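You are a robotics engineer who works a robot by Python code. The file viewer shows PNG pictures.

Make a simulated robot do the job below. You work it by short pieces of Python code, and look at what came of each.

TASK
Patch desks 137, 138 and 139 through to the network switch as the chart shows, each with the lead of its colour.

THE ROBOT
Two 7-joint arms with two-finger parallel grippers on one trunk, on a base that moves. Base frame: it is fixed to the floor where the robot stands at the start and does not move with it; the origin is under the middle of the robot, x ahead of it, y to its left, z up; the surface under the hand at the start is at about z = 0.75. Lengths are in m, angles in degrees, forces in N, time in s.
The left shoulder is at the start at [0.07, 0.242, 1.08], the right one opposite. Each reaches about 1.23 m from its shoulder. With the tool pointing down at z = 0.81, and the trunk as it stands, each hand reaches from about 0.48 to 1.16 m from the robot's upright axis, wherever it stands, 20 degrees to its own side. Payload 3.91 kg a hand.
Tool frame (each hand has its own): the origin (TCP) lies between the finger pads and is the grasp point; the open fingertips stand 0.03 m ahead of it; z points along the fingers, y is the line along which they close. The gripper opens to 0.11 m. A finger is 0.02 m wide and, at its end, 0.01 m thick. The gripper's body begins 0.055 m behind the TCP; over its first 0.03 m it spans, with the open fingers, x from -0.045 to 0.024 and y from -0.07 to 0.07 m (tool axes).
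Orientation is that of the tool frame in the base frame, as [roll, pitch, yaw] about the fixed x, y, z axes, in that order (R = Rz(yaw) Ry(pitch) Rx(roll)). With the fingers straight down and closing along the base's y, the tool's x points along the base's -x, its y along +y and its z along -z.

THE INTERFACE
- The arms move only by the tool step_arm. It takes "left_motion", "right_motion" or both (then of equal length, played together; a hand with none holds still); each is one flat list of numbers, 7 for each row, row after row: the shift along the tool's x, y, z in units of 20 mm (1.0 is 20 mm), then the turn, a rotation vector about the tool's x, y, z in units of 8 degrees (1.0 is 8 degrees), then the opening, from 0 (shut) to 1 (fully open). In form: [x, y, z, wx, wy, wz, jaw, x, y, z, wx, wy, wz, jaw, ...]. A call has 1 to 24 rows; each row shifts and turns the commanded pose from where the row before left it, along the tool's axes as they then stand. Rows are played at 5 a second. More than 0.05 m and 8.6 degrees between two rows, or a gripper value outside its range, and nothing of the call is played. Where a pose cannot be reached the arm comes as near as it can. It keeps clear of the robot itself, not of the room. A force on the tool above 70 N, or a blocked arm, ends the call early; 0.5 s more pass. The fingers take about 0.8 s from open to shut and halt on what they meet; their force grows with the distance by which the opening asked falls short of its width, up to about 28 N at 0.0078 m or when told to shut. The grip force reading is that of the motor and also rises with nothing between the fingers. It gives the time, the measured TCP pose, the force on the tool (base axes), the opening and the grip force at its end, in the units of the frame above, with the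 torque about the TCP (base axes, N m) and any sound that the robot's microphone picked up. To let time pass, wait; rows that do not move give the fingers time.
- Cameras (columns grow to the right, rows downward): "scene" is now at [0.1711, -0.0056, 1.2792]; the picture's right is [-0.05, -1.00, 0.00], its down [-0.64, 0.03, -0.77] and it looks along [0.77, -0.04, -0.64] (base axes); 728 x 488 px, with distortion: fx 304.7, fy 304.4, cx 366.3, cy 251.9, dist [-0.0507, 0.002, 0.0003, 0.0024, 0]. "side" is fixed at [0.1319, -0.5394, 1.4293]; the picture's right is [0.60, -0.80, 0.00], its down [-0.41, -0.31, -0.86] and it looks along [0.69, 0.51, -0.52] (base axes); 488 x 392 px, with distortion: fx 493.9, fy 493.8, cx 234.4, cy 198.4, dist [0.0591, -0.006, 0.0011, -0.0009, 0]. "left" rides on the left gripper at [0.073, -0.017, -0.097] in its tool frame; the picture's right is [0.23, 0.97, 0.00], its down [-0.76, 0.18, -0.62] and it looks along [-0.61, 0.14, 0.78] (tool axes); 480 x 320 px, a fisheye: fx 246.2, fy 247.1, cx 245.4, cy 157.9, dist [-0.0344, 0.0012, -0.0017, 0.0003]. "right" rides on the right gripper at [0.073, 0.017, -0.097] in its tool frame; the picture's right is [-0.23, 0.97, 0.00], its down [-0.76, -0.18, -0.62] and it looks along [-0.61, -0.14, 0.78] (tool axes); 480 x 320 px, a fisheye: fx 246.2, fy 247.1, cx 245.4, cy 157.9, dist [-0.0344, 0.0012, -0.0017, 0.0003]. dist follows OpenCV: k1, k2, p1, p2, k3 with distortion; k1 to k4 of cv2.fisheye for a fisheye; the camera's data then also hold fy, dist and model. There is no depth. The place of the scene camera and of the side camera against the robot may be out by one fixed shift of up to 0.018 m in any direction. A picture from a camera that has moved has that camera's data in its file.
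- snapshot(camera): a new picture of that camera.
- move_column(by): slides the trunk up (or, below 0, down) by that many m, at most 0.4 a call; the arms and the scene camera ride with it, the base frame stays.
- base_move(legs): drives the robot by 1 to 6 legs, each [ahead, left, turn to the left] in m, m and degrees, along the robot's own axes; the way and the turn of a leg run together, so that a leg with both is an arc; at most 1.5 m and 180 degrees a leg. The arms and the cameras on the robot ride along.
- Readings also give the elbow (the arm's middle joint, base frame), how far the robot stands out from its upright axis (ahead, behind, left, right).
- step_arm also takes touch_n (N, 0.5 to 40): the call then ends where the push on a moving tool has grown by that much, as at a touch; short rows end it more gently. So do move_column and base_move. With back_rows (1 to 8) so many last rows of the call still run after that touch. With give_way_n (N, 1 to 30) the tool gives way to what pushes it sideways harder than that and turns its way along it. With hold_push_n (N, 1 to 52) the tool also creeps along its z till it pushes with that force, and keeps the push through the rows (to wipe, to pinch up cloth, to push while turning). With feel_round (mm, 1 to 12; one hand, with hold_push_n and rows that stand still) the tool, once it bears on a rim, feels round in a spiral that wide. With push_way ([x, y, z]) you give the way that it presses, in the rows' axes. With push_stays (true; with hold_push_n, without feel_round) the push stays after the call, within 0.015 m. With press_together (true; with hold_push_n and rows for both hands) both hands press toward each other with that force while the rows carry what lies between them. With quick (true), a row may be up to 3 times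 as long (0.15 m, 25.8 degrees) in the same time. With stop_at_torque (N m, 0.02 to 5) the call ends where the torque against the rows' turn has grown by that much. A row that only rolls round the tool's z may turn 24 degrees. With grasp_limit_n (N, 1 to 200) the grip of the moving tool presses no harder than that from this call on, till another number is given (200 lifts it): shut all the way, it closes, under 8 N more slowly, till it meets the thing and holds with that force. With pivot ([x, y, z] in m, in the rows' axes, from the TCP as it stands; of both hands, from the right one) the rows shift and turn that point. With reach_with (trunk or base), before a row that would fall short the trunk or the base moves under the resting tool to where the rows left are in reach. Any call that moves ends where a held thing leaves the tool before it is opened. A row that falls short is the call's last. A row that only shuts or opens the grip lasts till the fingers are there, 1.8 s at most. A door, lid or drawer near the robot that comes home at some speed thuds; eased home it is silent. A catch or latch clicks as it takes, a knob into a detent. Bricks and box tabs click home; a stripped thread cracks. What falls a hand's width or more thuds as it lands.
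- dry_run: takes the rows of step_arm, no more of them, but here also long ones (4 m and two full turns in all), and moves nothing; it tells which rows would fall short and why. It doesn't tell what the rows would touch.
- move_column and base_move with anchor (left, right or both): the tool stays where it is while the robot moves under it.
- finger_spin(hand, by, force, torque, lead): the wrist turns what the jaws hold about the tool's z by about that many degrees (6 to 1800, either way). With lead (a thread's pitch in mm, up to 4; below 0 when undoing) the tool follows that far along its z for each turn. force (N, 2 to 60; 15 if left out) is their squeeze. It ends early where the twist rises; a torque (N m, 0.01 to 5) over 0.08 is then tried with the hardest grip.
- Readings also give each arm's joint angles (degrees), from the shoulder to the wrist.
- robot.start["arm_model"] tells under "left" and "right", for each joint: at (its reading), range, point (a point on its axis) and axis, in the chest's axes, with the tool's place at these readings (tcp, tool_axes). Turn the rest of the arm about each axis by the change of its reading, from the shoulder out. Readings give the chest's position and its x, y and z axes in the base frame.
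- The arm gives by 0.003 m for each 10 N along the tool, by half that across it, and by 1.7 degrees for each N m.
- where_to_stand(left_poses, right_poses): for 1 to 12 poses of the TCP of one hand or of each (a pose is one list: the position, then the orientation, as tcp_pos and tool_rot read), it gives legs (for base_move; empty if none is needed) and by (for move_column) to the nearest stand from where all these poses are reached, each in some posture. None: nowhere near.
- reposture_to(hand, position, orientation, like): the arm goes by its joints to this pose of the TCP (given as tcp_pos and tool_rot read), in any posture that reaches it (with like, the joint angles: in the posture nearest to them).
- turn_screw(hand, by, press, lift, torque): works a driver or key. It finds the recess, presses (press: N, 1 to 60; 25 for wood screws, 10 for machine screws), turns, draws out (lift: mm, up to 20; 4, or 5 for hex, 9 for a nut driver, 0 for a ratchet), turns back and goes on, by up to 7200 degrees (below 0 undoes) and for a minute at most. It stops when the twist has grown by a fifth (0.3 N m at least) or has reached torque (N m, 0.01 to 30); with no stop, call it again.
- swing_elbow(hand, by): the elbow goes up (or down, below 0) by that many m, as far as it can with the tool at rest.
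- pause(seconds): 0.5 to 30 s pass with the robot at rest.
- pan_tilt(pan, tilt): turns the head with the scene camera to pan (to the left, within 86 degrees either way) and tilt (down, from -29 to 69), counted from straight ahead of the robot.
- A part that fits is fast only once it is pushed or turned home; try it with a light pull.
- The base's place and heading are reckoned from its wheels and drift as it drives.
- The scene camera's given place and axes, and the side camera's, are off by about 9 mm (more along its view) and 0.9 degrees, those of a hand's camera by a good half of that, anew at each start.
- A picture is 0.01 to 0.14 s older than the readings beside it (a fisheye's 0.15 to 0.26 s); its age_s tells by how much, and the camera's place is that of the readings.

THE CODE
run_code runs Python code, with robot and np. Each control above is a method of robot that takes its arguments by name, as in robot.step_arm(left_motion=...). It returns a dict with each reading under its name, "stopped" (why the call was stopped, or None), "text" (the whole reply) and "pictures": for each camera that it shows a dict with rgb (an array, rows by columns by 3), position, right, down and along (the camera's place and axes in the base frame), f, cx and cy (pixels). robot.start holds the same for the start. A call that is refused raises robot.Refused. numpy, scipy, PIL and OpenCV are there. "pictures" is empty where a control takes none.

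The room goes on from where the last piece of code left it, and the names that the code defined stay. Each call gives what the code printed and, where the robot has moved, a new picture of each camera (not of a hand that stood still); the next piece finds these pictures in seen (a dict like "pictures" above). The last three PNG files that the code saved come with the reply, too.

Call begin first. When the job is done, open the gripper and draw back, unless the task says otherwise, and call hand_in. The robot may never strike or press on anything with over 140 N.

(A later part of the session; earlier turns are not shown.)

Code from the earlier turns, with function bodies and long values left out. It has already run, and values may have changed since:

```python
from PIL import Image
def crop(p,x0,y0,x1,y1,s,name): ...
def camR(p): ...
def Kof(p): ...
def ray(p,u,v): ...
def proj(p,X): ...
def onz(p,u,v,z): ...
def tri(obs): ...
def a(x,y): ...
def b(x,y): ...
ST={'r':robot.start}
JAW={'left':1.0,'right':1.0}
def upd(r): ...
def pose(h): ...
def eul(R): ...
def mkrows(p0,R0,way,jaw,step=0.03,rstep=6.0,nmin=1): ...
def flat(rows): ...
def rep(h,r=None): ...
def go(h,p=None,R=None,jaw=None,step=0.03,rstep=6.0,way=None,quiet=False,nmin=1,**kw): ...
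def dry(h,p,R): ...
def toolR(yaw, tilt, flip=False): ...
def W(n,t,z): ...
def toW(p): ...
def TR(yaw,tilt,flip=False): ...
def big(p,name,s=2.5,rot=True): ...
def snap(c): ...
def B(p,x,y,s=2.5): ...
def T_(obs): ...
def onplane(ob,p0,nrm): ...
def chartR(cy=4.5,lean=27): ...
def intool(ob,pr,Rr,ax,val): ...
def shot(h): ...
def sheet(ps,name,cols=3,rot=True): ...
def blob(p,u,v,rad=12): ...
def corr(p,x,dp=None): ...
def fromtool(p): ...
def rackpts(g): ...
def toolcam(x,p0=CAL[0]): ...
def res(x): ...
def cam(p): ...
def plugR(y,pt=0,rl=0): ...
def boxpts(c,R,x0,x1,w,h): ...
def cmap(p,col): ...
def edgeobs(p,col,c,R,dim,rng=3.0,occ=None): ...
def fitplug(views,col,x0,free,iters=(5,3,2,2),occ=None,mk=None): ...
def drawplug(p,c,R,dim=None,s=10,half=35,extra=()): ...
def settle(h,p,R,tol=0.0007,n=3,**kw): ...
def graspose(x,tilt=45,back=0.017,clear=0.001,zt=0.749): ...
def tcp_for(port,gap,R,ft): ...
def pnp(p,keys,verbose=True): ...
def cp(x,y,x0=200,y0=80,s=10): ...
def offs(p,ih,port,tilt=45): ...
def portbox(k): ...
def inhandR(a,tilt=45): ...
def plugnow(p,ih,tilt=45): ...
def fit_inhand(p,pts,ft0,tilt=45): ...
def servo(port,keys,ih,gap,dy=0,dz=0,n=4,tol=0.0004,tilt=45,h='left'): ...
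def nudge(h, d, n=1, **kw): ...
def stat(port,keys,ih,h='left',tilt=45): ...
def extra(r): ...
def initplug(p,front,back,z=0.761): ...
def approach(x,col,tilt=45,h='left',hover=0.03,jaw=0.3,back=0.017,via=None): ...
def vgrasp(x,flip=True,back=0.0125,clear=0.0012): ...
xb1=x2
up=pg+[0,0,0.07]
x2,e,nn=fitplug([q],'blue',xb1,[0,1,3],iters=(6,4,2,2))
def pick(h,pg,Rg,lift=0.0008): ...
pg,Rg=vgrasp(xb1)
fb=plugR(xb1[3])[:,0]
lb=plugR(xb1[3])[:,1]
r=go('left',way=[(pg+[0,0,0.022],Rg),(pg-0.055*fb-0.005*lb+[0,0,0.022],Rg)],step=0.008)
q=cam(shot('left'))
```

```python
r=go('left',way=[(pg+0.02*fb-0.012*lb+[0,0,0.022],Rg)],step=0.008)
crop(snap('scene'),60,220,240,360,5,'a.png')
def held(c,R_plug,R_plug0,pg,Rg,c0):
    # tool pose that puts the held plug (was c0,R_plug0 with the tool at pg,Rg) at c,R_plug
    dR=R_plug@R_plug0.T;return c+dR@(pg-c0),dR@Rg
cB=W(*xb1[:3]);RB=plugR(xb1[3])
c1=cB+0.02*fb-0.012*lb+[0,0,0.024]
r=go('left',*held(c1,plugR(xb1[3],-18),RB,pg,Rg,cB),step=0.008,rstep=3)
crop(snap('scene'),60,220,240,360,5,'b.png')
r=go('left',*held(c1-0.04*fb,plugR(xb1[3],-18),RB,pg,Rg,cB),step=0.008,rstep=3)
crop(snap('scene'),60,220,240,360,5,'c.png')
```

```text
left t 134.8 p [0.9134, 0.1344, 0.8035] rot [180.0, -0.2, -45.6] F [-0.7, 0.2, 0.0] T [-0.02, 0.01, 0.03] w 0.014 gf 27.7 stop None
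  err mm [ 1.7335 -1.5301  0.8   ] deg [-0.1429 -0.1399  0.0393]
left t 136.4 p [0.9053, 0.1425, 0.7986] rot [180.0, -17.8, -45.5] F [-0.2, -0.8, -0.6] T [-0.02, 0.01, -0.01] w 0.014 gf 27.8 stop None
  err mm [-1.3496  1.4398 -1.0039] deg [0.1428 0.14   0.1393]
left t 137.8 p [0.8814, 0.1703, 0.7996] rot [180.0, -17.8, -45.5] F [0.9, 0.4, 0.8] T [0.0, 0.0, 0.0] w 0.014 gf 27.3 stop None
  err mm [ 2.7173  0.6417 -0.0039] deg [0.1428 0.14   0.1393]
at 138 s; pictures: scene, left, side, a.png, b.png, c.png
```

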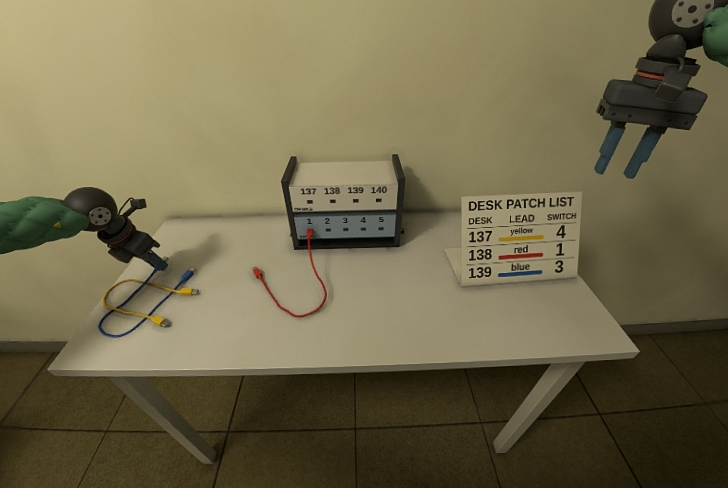

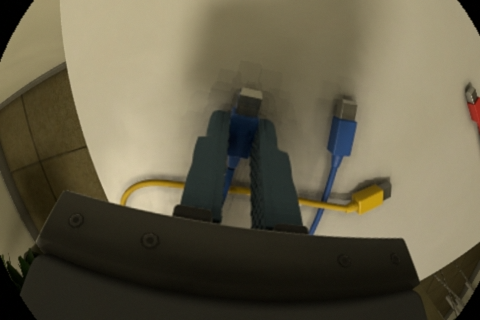

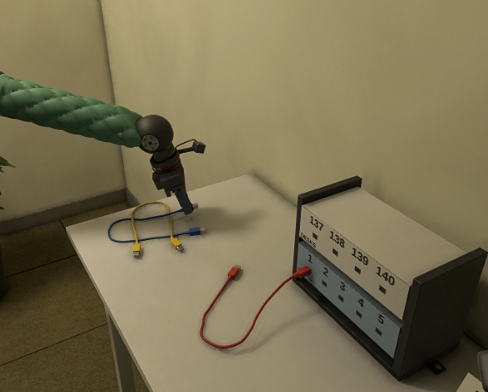

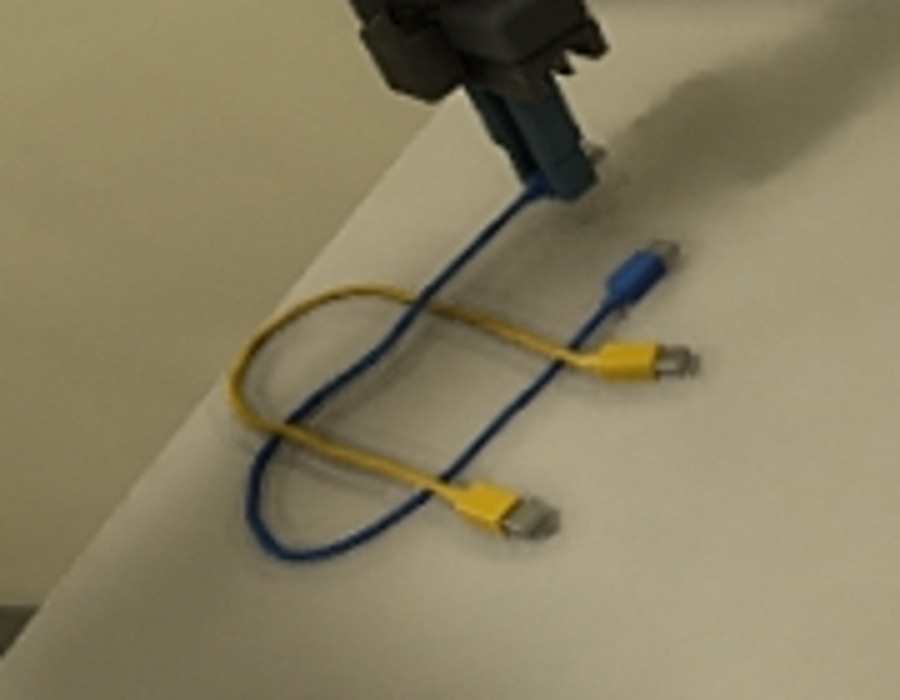

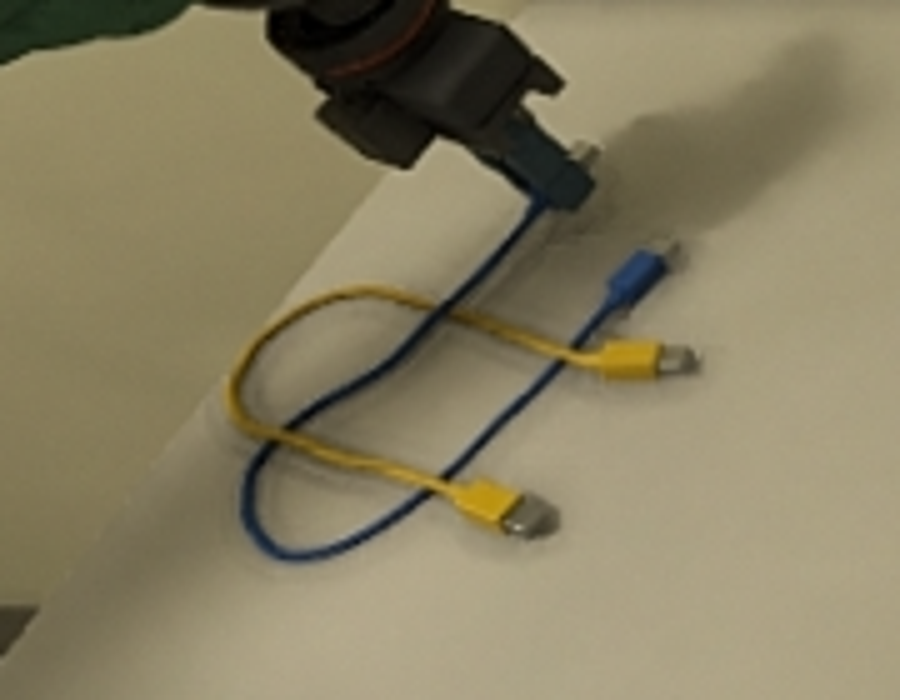

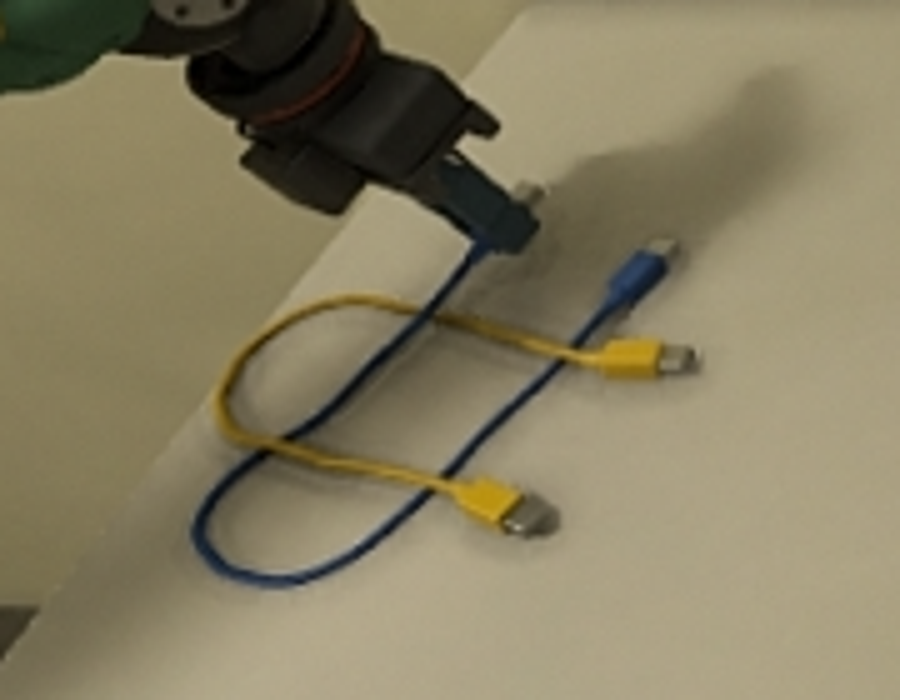

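```python
r=go('left',*held(c1-0.08*fb-0.008*lb+[0,0,-0.002],plugR(xb1[3]-8,-24),RB,pg,Rg,cB),step=0.008,rstep=3)
crop(snap('scene'),60,220,240,360,5,'a.png')
r=go('left',*held(c1-0.11*fb-0.02*lb+[0,0,-0.002],plugR(xb1[3]-18,-24),RB,pg,Rg,cB),step=0.008,rstep=3)
crop(snap('scene'),60,220,240,360,5,'b.png')
q=cam(shot('left'));big(q,'c.png',rot=False)
```

```text
left t 139.5 p [0.8457, 0.1946, 0.7928] rot [179.7, -24.1, -53.8] F [-0.2, -0.3, 0.0] T [0.0, 0.03, 0.02] w 0.014 gf 27.8 stop None
  err mm [-0.2058 -1.4461 -2.6371] deg [-0.2427  0.1617 -0.283 ]
left t 140.9 p [0.819, 0.2119, 0.7966] rot [-179.9, -23.9, -63.4] F [0.5, 0.2, -1.1] T [0.01, 0.03, -0.01] w 0.014 gf 27.9 stop None
  err mm [-0.5765  0.8296  1.1629] deg [ 0.1303 -0.0372  0.2799]
at 141 s; pictures: scene, left, side, a.png, b.png, c.png
```

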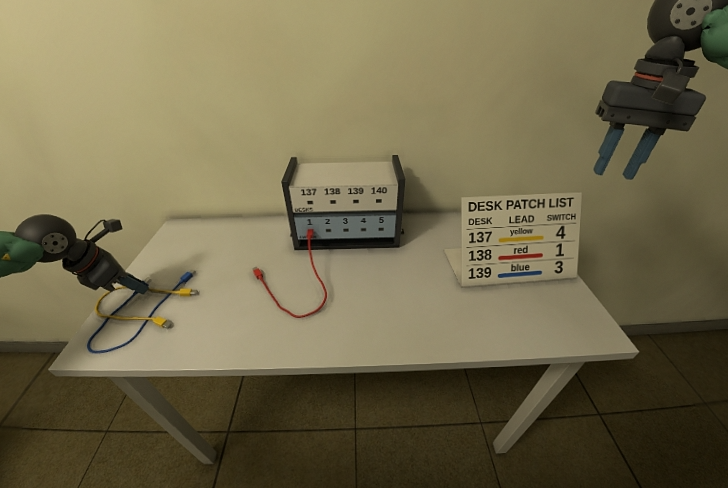

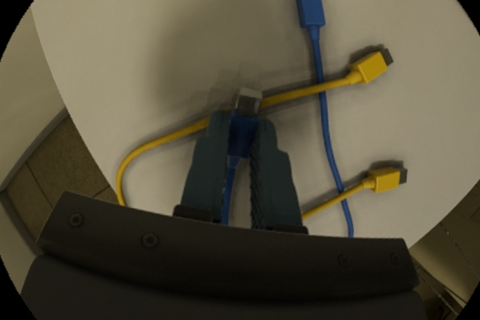

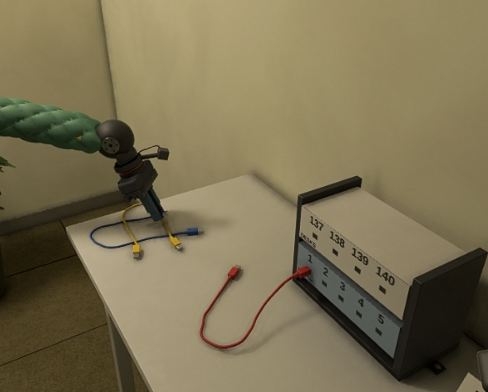

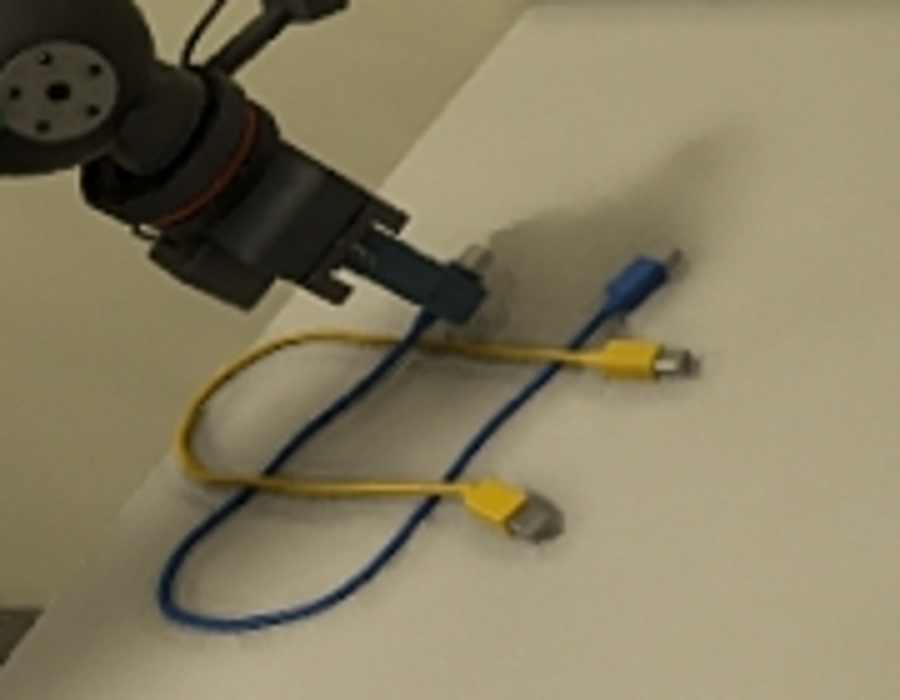

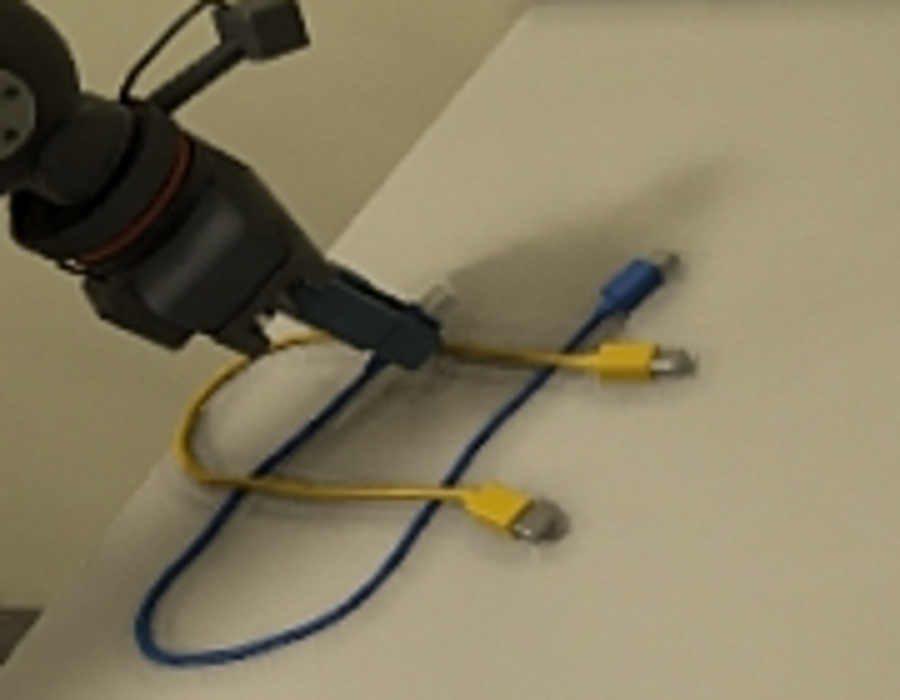

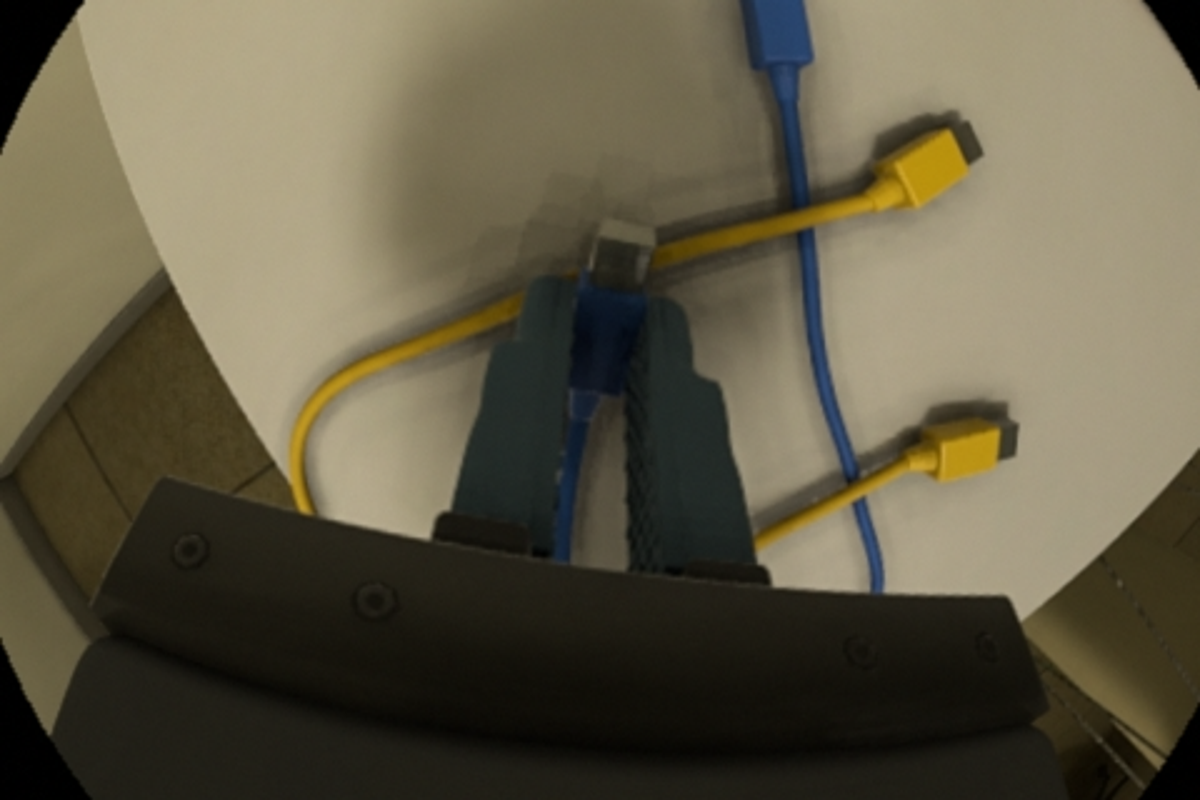

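```python
print('yellow far',toW(onz(q,650/2.5,262/2.5,0.755)),toW(onz(q,520/2.5,305/2.5,0.754)),'near',toW(onz(q,760/2.5,545/2.5,0.755)))
c2=c1-0.128*fb-0.032*lb+[0,0,-0.002];print(toW(c2))
r=go('left',*held(c2,plugR(xb1[3]-22,-24),RB,pg,Rg,cB),step=0.008,rstep=3)
c3_=c2.copy();c3_[2]=cB[2]+0.006
r=go('left',*held(c3_,plugR(xb1[3]-22,-8),RB,pg,Rg,cB),step=0.005,rstep=3)
q=cam(shot('left'));big(q,'c.png',rot=False);crop(snap('scene'),60,220,240,360,5,'b.png')
```

```text
yellow far [0.6821 0.4908 0.755 ] [0.6884 0.5256 0.754 ] near [0.5913 0.4989 0.755 ]
[0.6646 0.4998 0.7775]
left t 142.5 p [0.7991, 0.2163, 0.7964] rot [-179.8, -24.1, -67.8] F [-0.2, -0.9, 0.0] T [0.03, -0.02, -0.01] w 0.014 gf 27.9 stop None
  err mm [-0.6898  0.1267  0.9629] deg [-0.0233 -0.2069 -0.0792]
left t 144.1 p [0.8006, 0.2117, 0.7837] rot [179.9, -7.8, -67.5] F [0.0, 0.0, -0.1] T [0.02, 0.0, -0.01] w 0.014 gf 28.2 stop None
  err mm [-1.3901  0.8754 -1.0151] deg [0.1471 0.1679 0.1255]
at 145 s; pictures: scene, left, side, c.png, b.png
```

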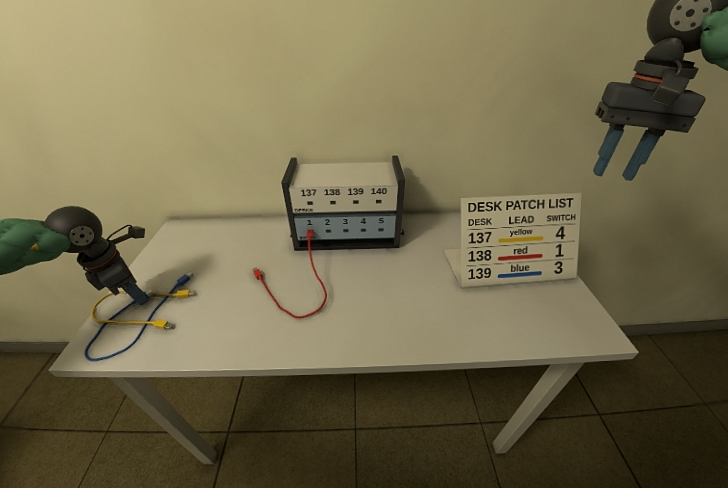

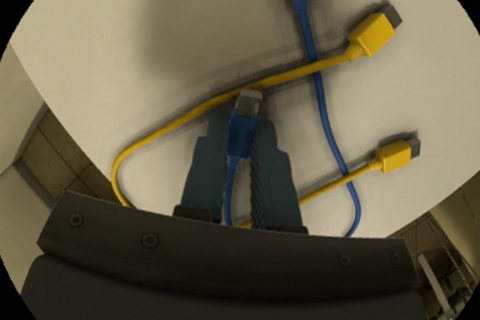

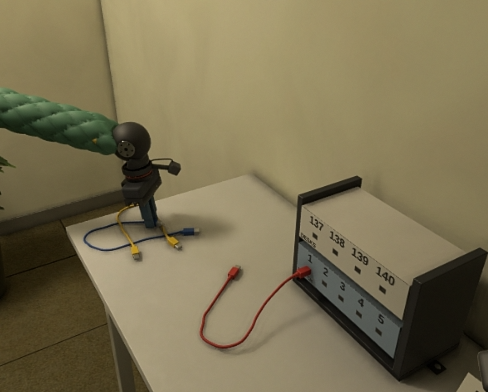

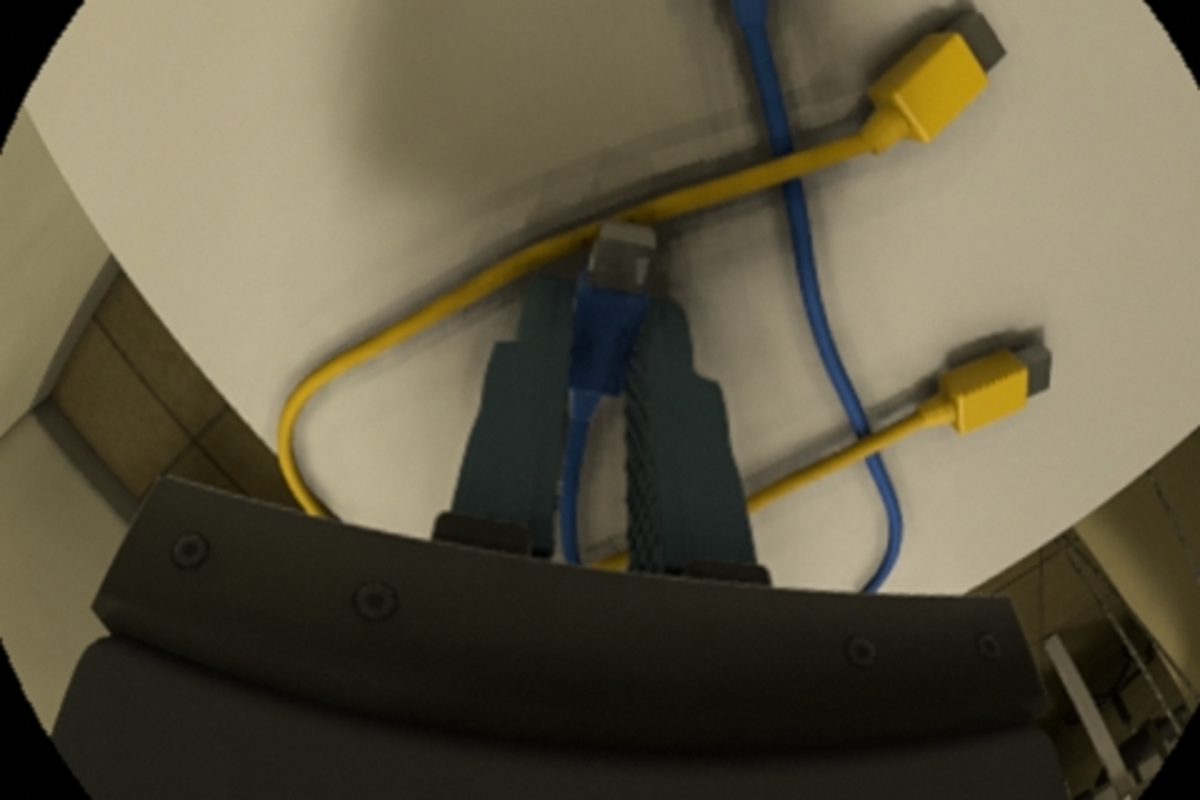

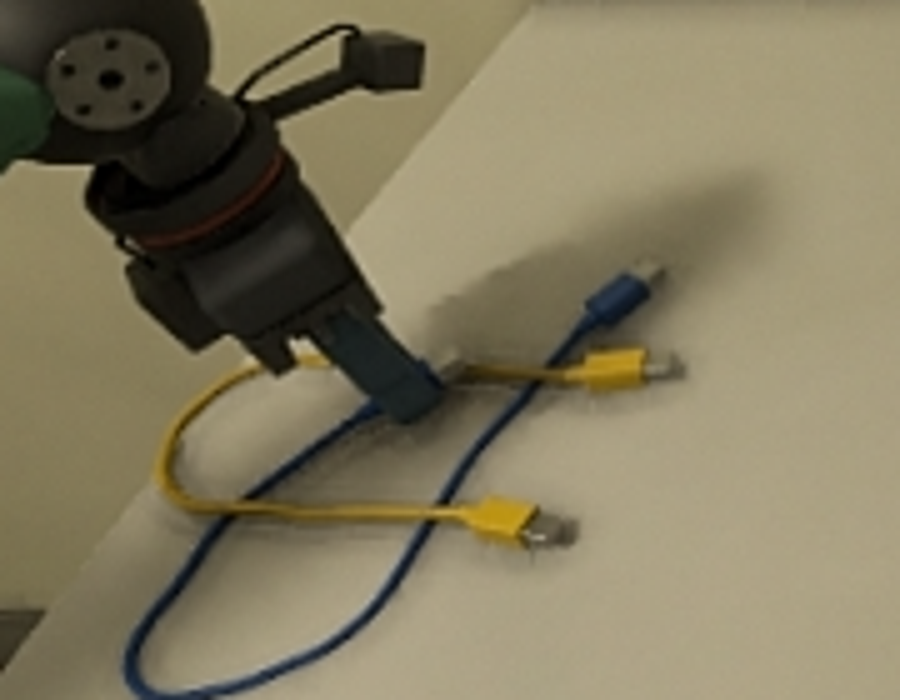

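```python
f2=plugR(xb1[3]-22)[:,0]
c4_=c3_-0.009*f2
r=go('left',*held(c4_,plugR(xb1[3]-22,-4),RB,pg,Rg,cB),step=0.005,rstep=3)
c4_[2]=cB[2]+0.001
r=go('left',*held(c4_,plugR(xb1[3]-22,0),RB,pg,Rg,cB),step=0.003,rstep=3,touch_n=4)
c5=c4_+0.045*fb;c5[2]=cB[2]+0.0015
r=go('left',*held(c5,plugR(xb1[3]-8,0),RB,pg,Rg,cB),step=0.006,rstep=3)
q=cam(shot('left'));big(q,'c.png',rot=False);crop(snap('scene'),60,230,240,370,5,'b.png')
```

```text
left t 145.4 p [0.8006, 0.2175, 0.7859] rot [179.9, -4.1, -67.9] F [0.0, 1.0, -0.1] T [0.01, 0.0, 0.03] w 0.014 gf 28.2 stop None
  err mm [ 1.4031 -0.1144  0.1333] deg [-0.1303  0.0545 -0.2678]
left t 146.3 p [0.7992, 0.2154, 0.7813] rot [-179.9, 0.0, -67.8] F [1.1, 0.3, 0.5] T [0.01, 0.01, 0.0] w 0.014 gf 28.7 stop None
  err mm [-0.6541 -0.6169 -0.4   ] deg [ 0.0379 -0.0925 -0.1607]
left t 148.3 p [0.8275, 0.1833, 0.783] rot [180.0, -0.4, -53.6] F [0.2, 0.6, -0.3] T [0.02, -0.01, 0.0] w 0.014 gf 28.3 stop None
  err mm [-1.1615  0.9498  0.8   ] deg [-0.322  -0.2373  0.0393]
at 149 s; pictures: scene, left, side, c.png, b.png
```

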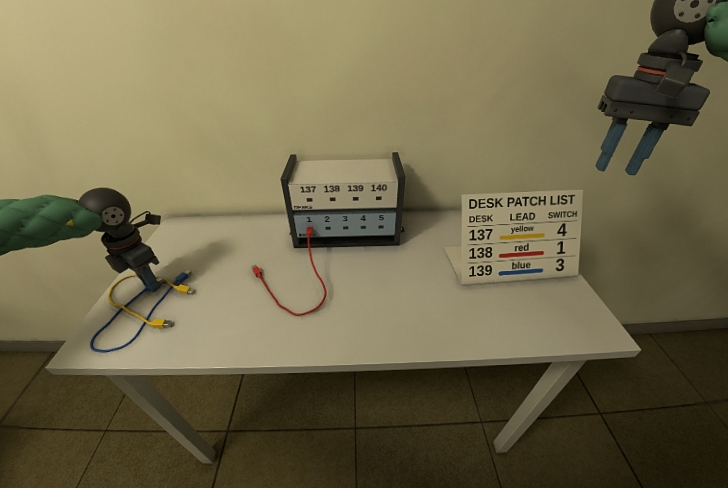

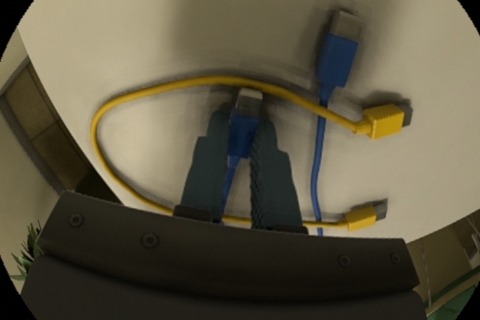

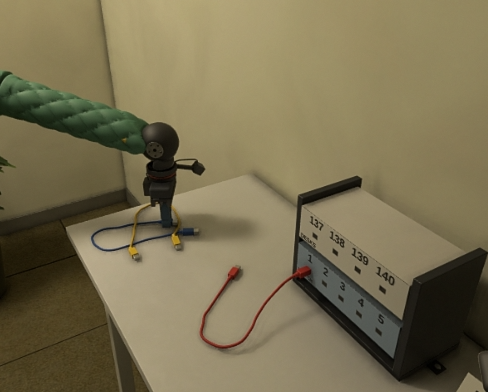

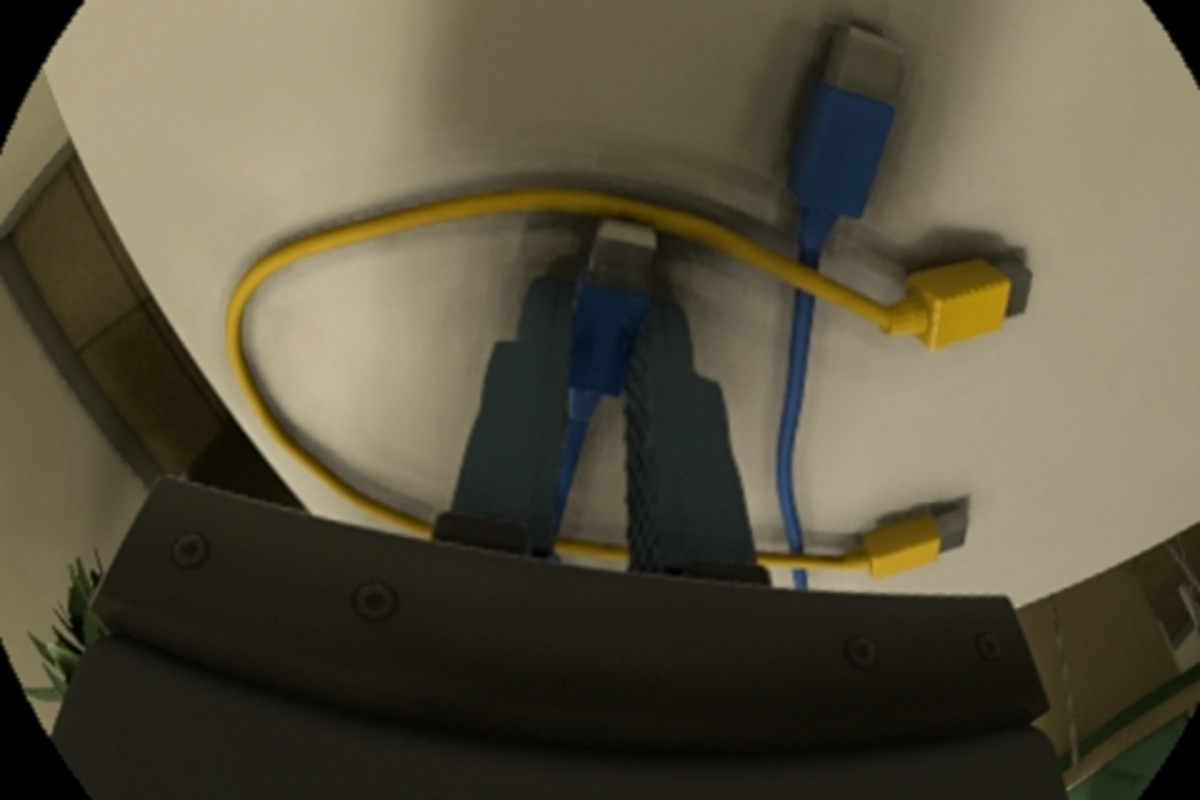

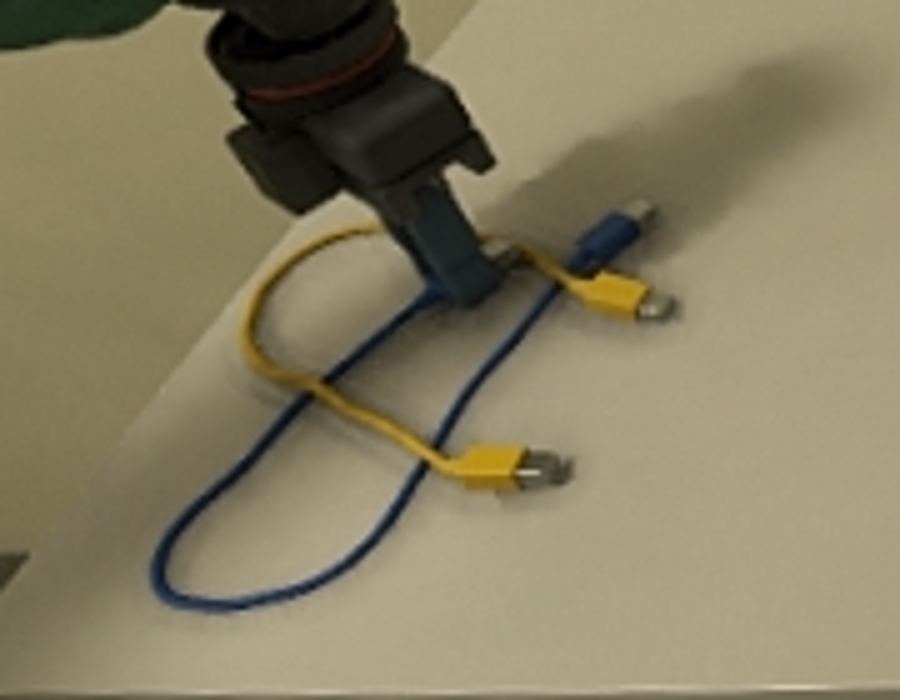

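```python
c6=c5-0.010*fb;c6[2]=cB[2]+0.0003
r=go('left',*held(c6,plugR(xb1[3]-8,0),RB,pg,Rg,cB),step=0.004,touch_n=4)
JAW['left']=0.24;r=nudge('left',[0,0,0],n=3);r=nudge('left',[0,0,0.06],n=5)
r=go('left',W(0.665,0.415,0.85),TR(90,0),jaw=0.6,rstep=8);print(r['left_joint angles'])
q=cam(shot('left'));big(q,'a.png')
```

```text
left t 149.8 p [0.8244, 0.19, 0.7821] rot [180.0, 0.2, -53.5] F [0.6, -0.2, -0.4] T [0.02, -0.03, 0.0] w 0.014 gf 28.1 stop None
  err mm [2.7302 0.5002 1.1   ] deg [0.1609 0.1188 0.1393]
left t 155.7 p [0.7762, 0.1196, 0.8497] rot [179.8, 0.3, -113.3] F [0.0, -0.5, -1.0] T [0.01, -0.03, 0.0] w 0.0658 gf 0.0 stop None
  err mm [ 1.2818  1.4825 -0.3   ] deg [0.3546 0.065  0.0005]
[111.7, 68.5, -119.0, 115.8, -87.0, 78.9, -45.2]
at 156 s; pictures: scene, left, side, a.png
```

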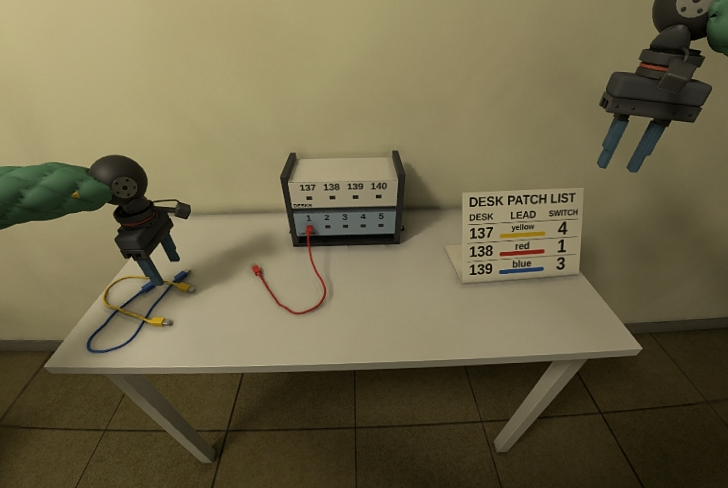

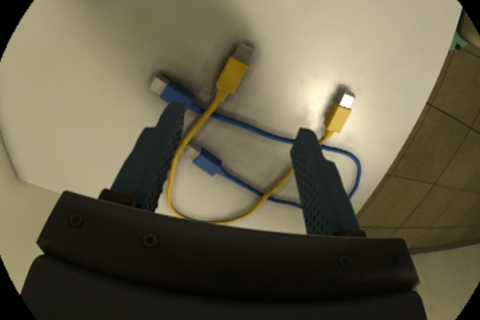

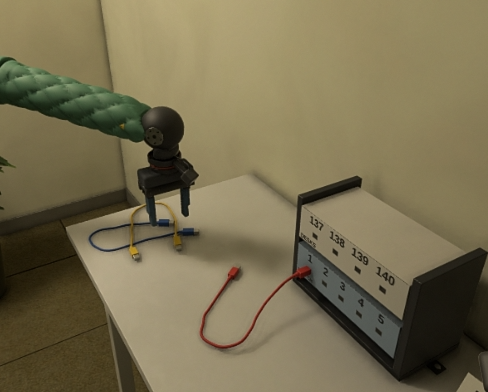

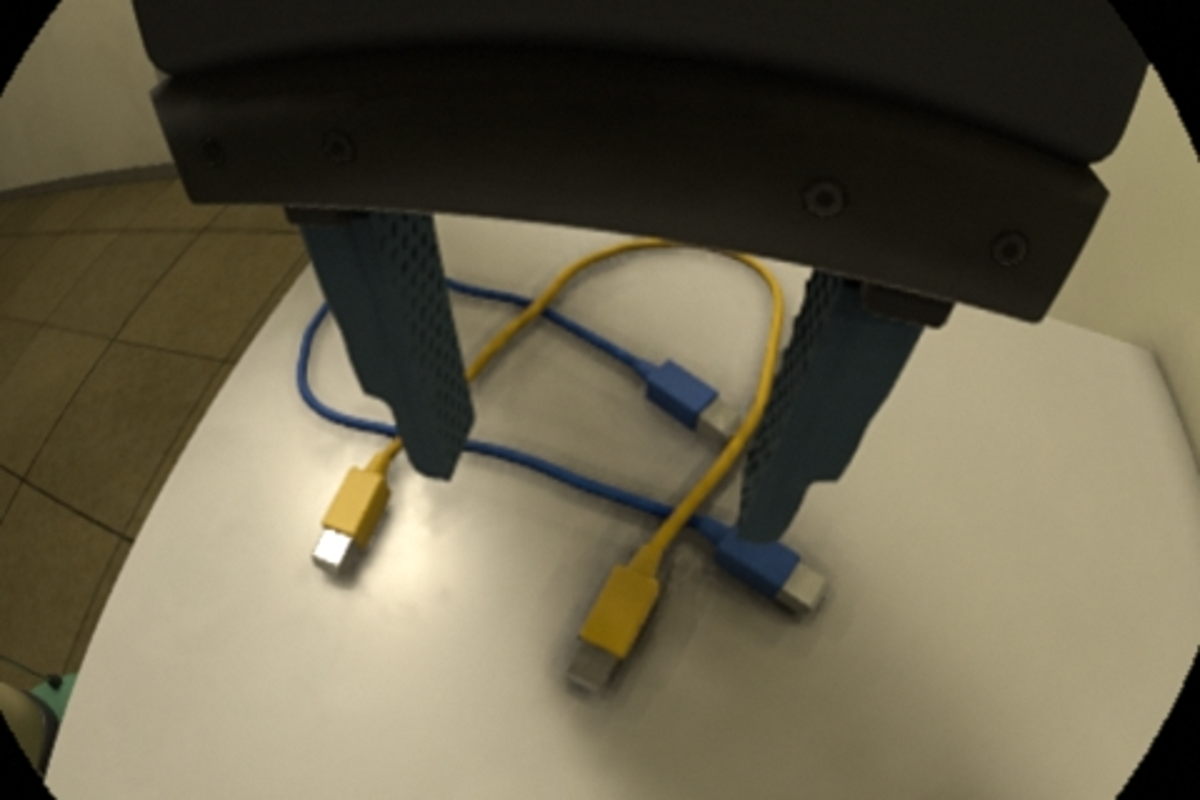

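```python
xy1,e,nn=fitplug([q],'yellow',initplug(q,(602,646),(638,573)),[0,1,3]);print('Y1',xy1,e,nn)
xy2,e,nn=fitplug([q],'yellow',initplug(q,(338,530),(367,472)),[0,1,3]);print('Y2',xy2,e,nn)
pg,Rg=vgrasp(xy1)
r=go('left',pg+[0,0,0.025],Rg,jaw=0.27)
q=cam(shot('left'))
xy1,e,nn=fitplug([q],'yellow',xy1,[0,1,3]);print('Y1',xy1,e,nn)
Image.fromarray(drawplug(q,W(*xy1[:3]),plugR(*xy1[3:6]),s=6,half=55)).save('a.png')
pg,Rg=vgrasp(xy1);pick('left',pg,Rg)
```

```text
Y1 [   0.6713    0.3946    0.7555 -101.5556    0.        0.        0.025     0.0143    0.012 ] 0.5013871742163412 [33]
Y2 [  0.5733   0.4092   0.7555 -92.8431   0.       0.       0.025    0.0143   0.012 ] 0.25006318807819694 [29]
left t 157.1 p [0.7806, 0.1064, 0.8043] rot [179.9, -0.1, -124.8] F [-0.7, -0.1, -0.1] T [0.0, 0.02, -0.01] w 0.03 gf 0.1 stop None
  err mm [ 0.8522 -0.7974 -1.4   ] deg [-0.025   0.1392  0.0555]
Y1 [   0.6725    0.3967    0.7555 -103.1165    0.        0.        0.025     0.0143    0.012 ] 0.5774788577720776 [49]
settle 1 err [ 1.5112 -0.1507 -0.9   ] [-0.0291  0.3149 -0.0838] F [ 0.0396 -0.0918  0.1   ]
touch True [ 1.0352  1.713  -0.3   ]
left t 162.8 p [0.7831, 0.1097, 0.7806] rot [-180.0, 0.0, -126.5] F [0.1, 0.9, -0.8] T [0.0, 0.03, 0.02] w 0.014 gf 28.0 stop None
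at 163 s; pictures: scene, left, side, a.png
```

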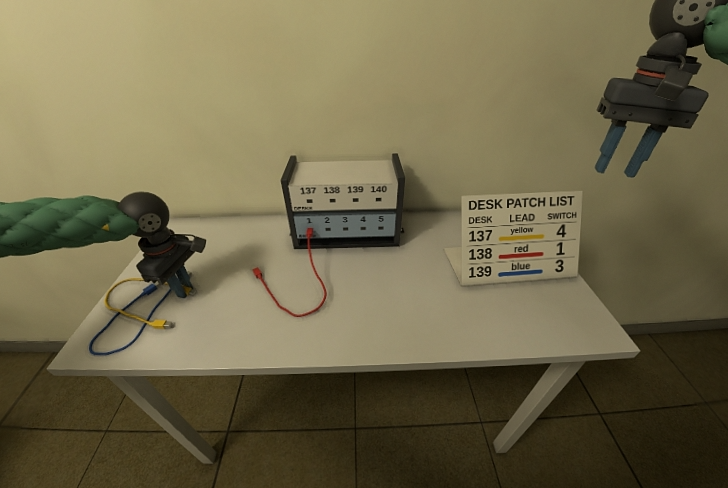

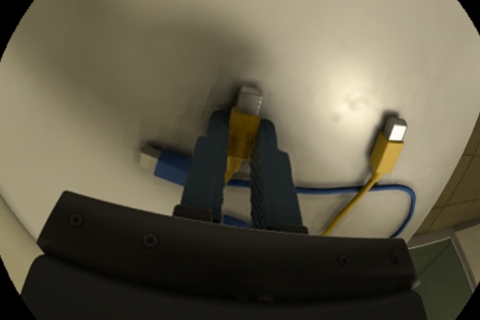

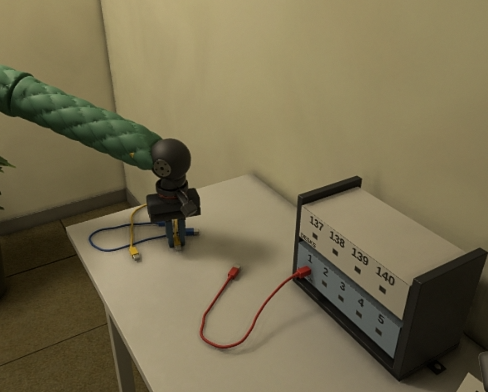

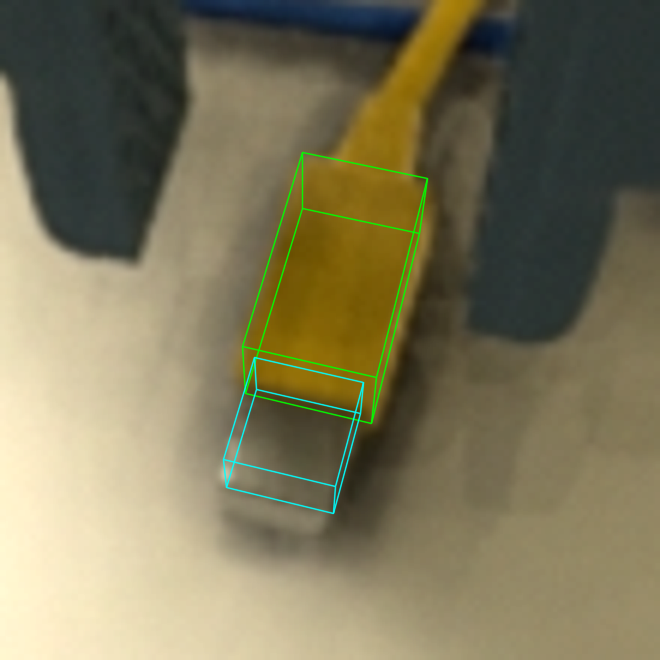

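```python
def carry(x,pg,Rg,way,h='left',step=0.015,rstep=5,**kw):
    c0=W(*x[:3]);R0=plugR(x[3])
    return go(h,way=[held(W(*w[:3]),plugR(*w[3:]),R0,pg,Rg,c0) for w in way],step=step,rstep=rstep,**kw)
def view(name,box=(40,200,420,380),s=3.5): crop(snap('scene'),*box,s,name)
r=carry(xy1,pg,Rg,[(0.6725,0.39,0.86,-100,0),(0.72,0.33,0.86,-50,0)])
view('a.png')
r=carry(xy1,pg,Rg,[(0.80,0.30,0.82,5,0),(0.81,0.30,0.765,5,0)])
view('b.png')
```

```text
left t 166.7 p [0.7893, 0.0279, 0.8847] rot [-179.8, 0.3, -73.2] F [-0.3, 0.8, 0.6] T [0.0, -0.01, 0.01] w 0.014 gf 28.2 stop None
  err mm [ 1.0806 -2.3673 -0.5   ] deg [ 0.3449 -0.1051  0.0995]
left t 170.9 p [0.8506, -0.0394, 0.7899] rot [180.0, -0.4, -18.2] F [-0.3, -0.2, -0.5] T [-0.01, -0.01, 0.0] w 0.014 gf 28.0 stop None
  err mm [-0.1374  1.533  -0.3   ] deg [-0.1253 -0.3799  0.1   ]
at 171 s; pictures: scene, left, side, a.png, b.png
```

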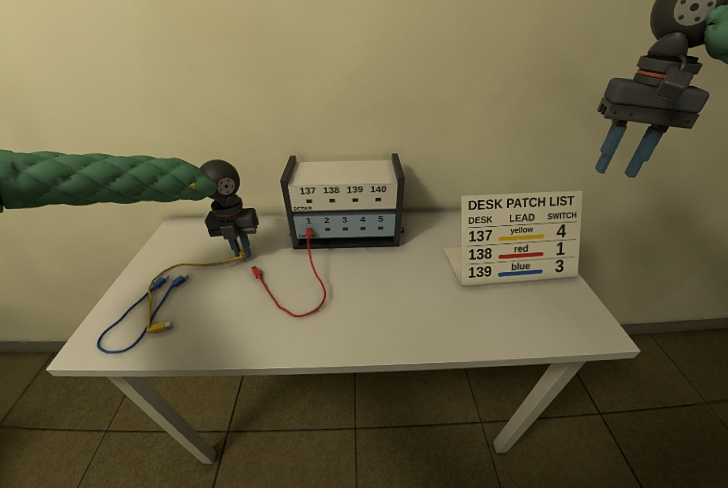

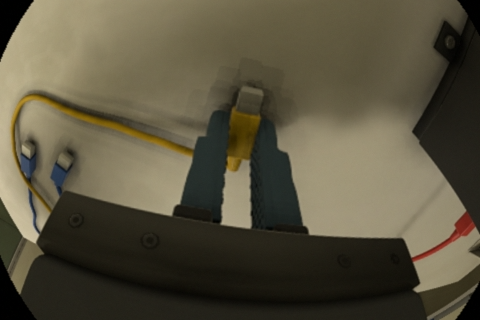

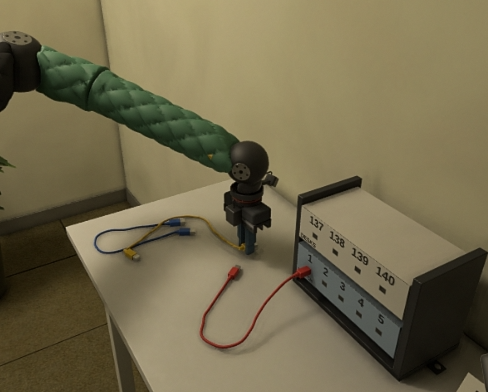

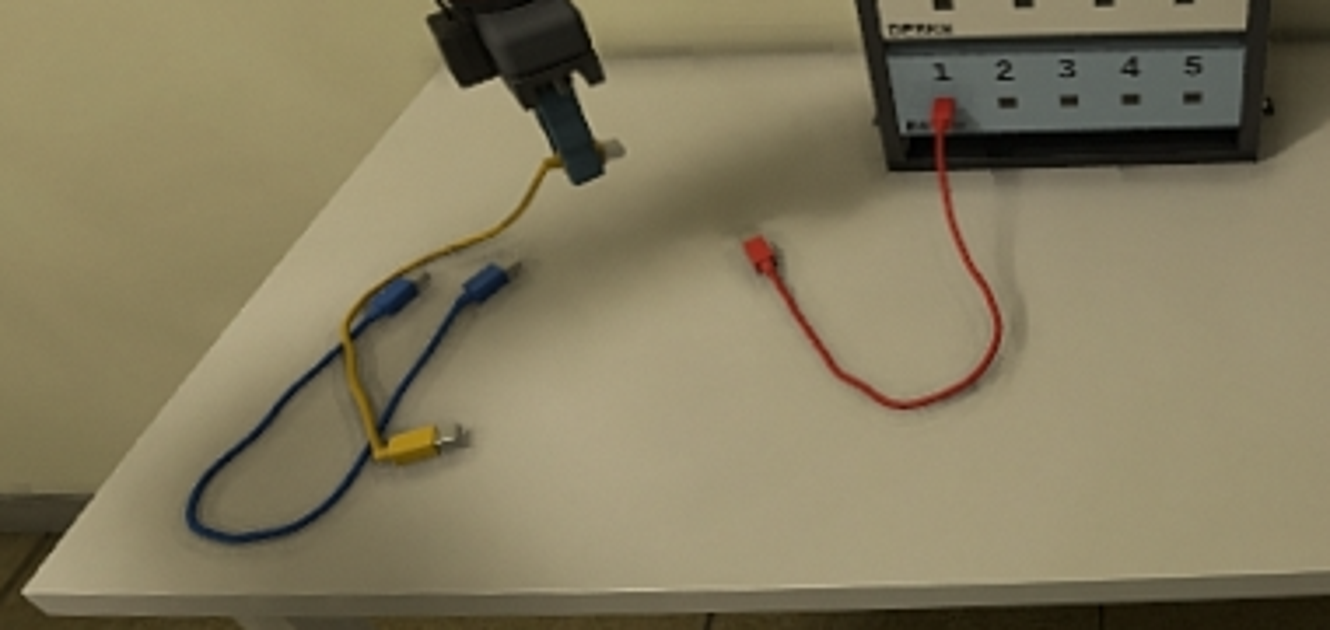

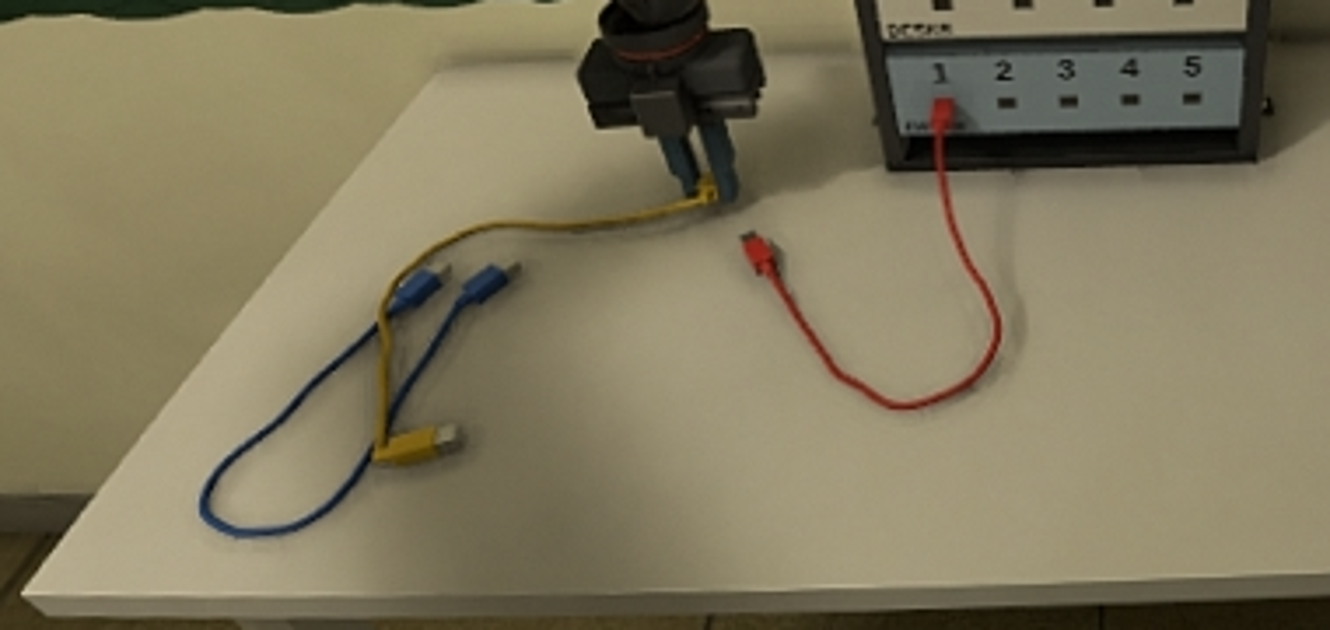

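```python
def release(h='left',jaw=0.25,up=0.06):
    p,R=pose(h);r=go(h,p+[0,0,-0.014],R,touch_n=3,step=0.003,quiet=True);print('down',r['stopped'] is not None,toW(pose(h)[0]))
    JAW[h]=jaw;nudge(h,[0,0,0],n=3);nudge(h,[0,0,up],n=5)
release()
r=go('left',way=[(W(0.72,0.33,0.88),TR(150,0)),(W(0.585,0.42,0.84),TR(95,0))],jaw=0.5,rstep=8);print(r['left_joint angles'])
q=cam(shot('left'));big(q,'a.png');view('b.png')
```

```text
down True [0.7954 0.2999 0.7803]
left t 177.8 p [0.7032, 0.1546, 0.8403] rot [179.9, -0.4, -108.5] F [-0.4, -0.4, 0.5] T [0.01, 0.01, 0.0] w 0.0552 gf 0.0 stop None
  err mm [-0.2202  0.2466  0.3   ] deg [-0.348   0.2211 -0.2003]
[112.7, 76.3, -120.6, 125.7, -90.5, 79.5, -37.4]
at 178 s; pictures: scene, left, side, a.png, b.png
```

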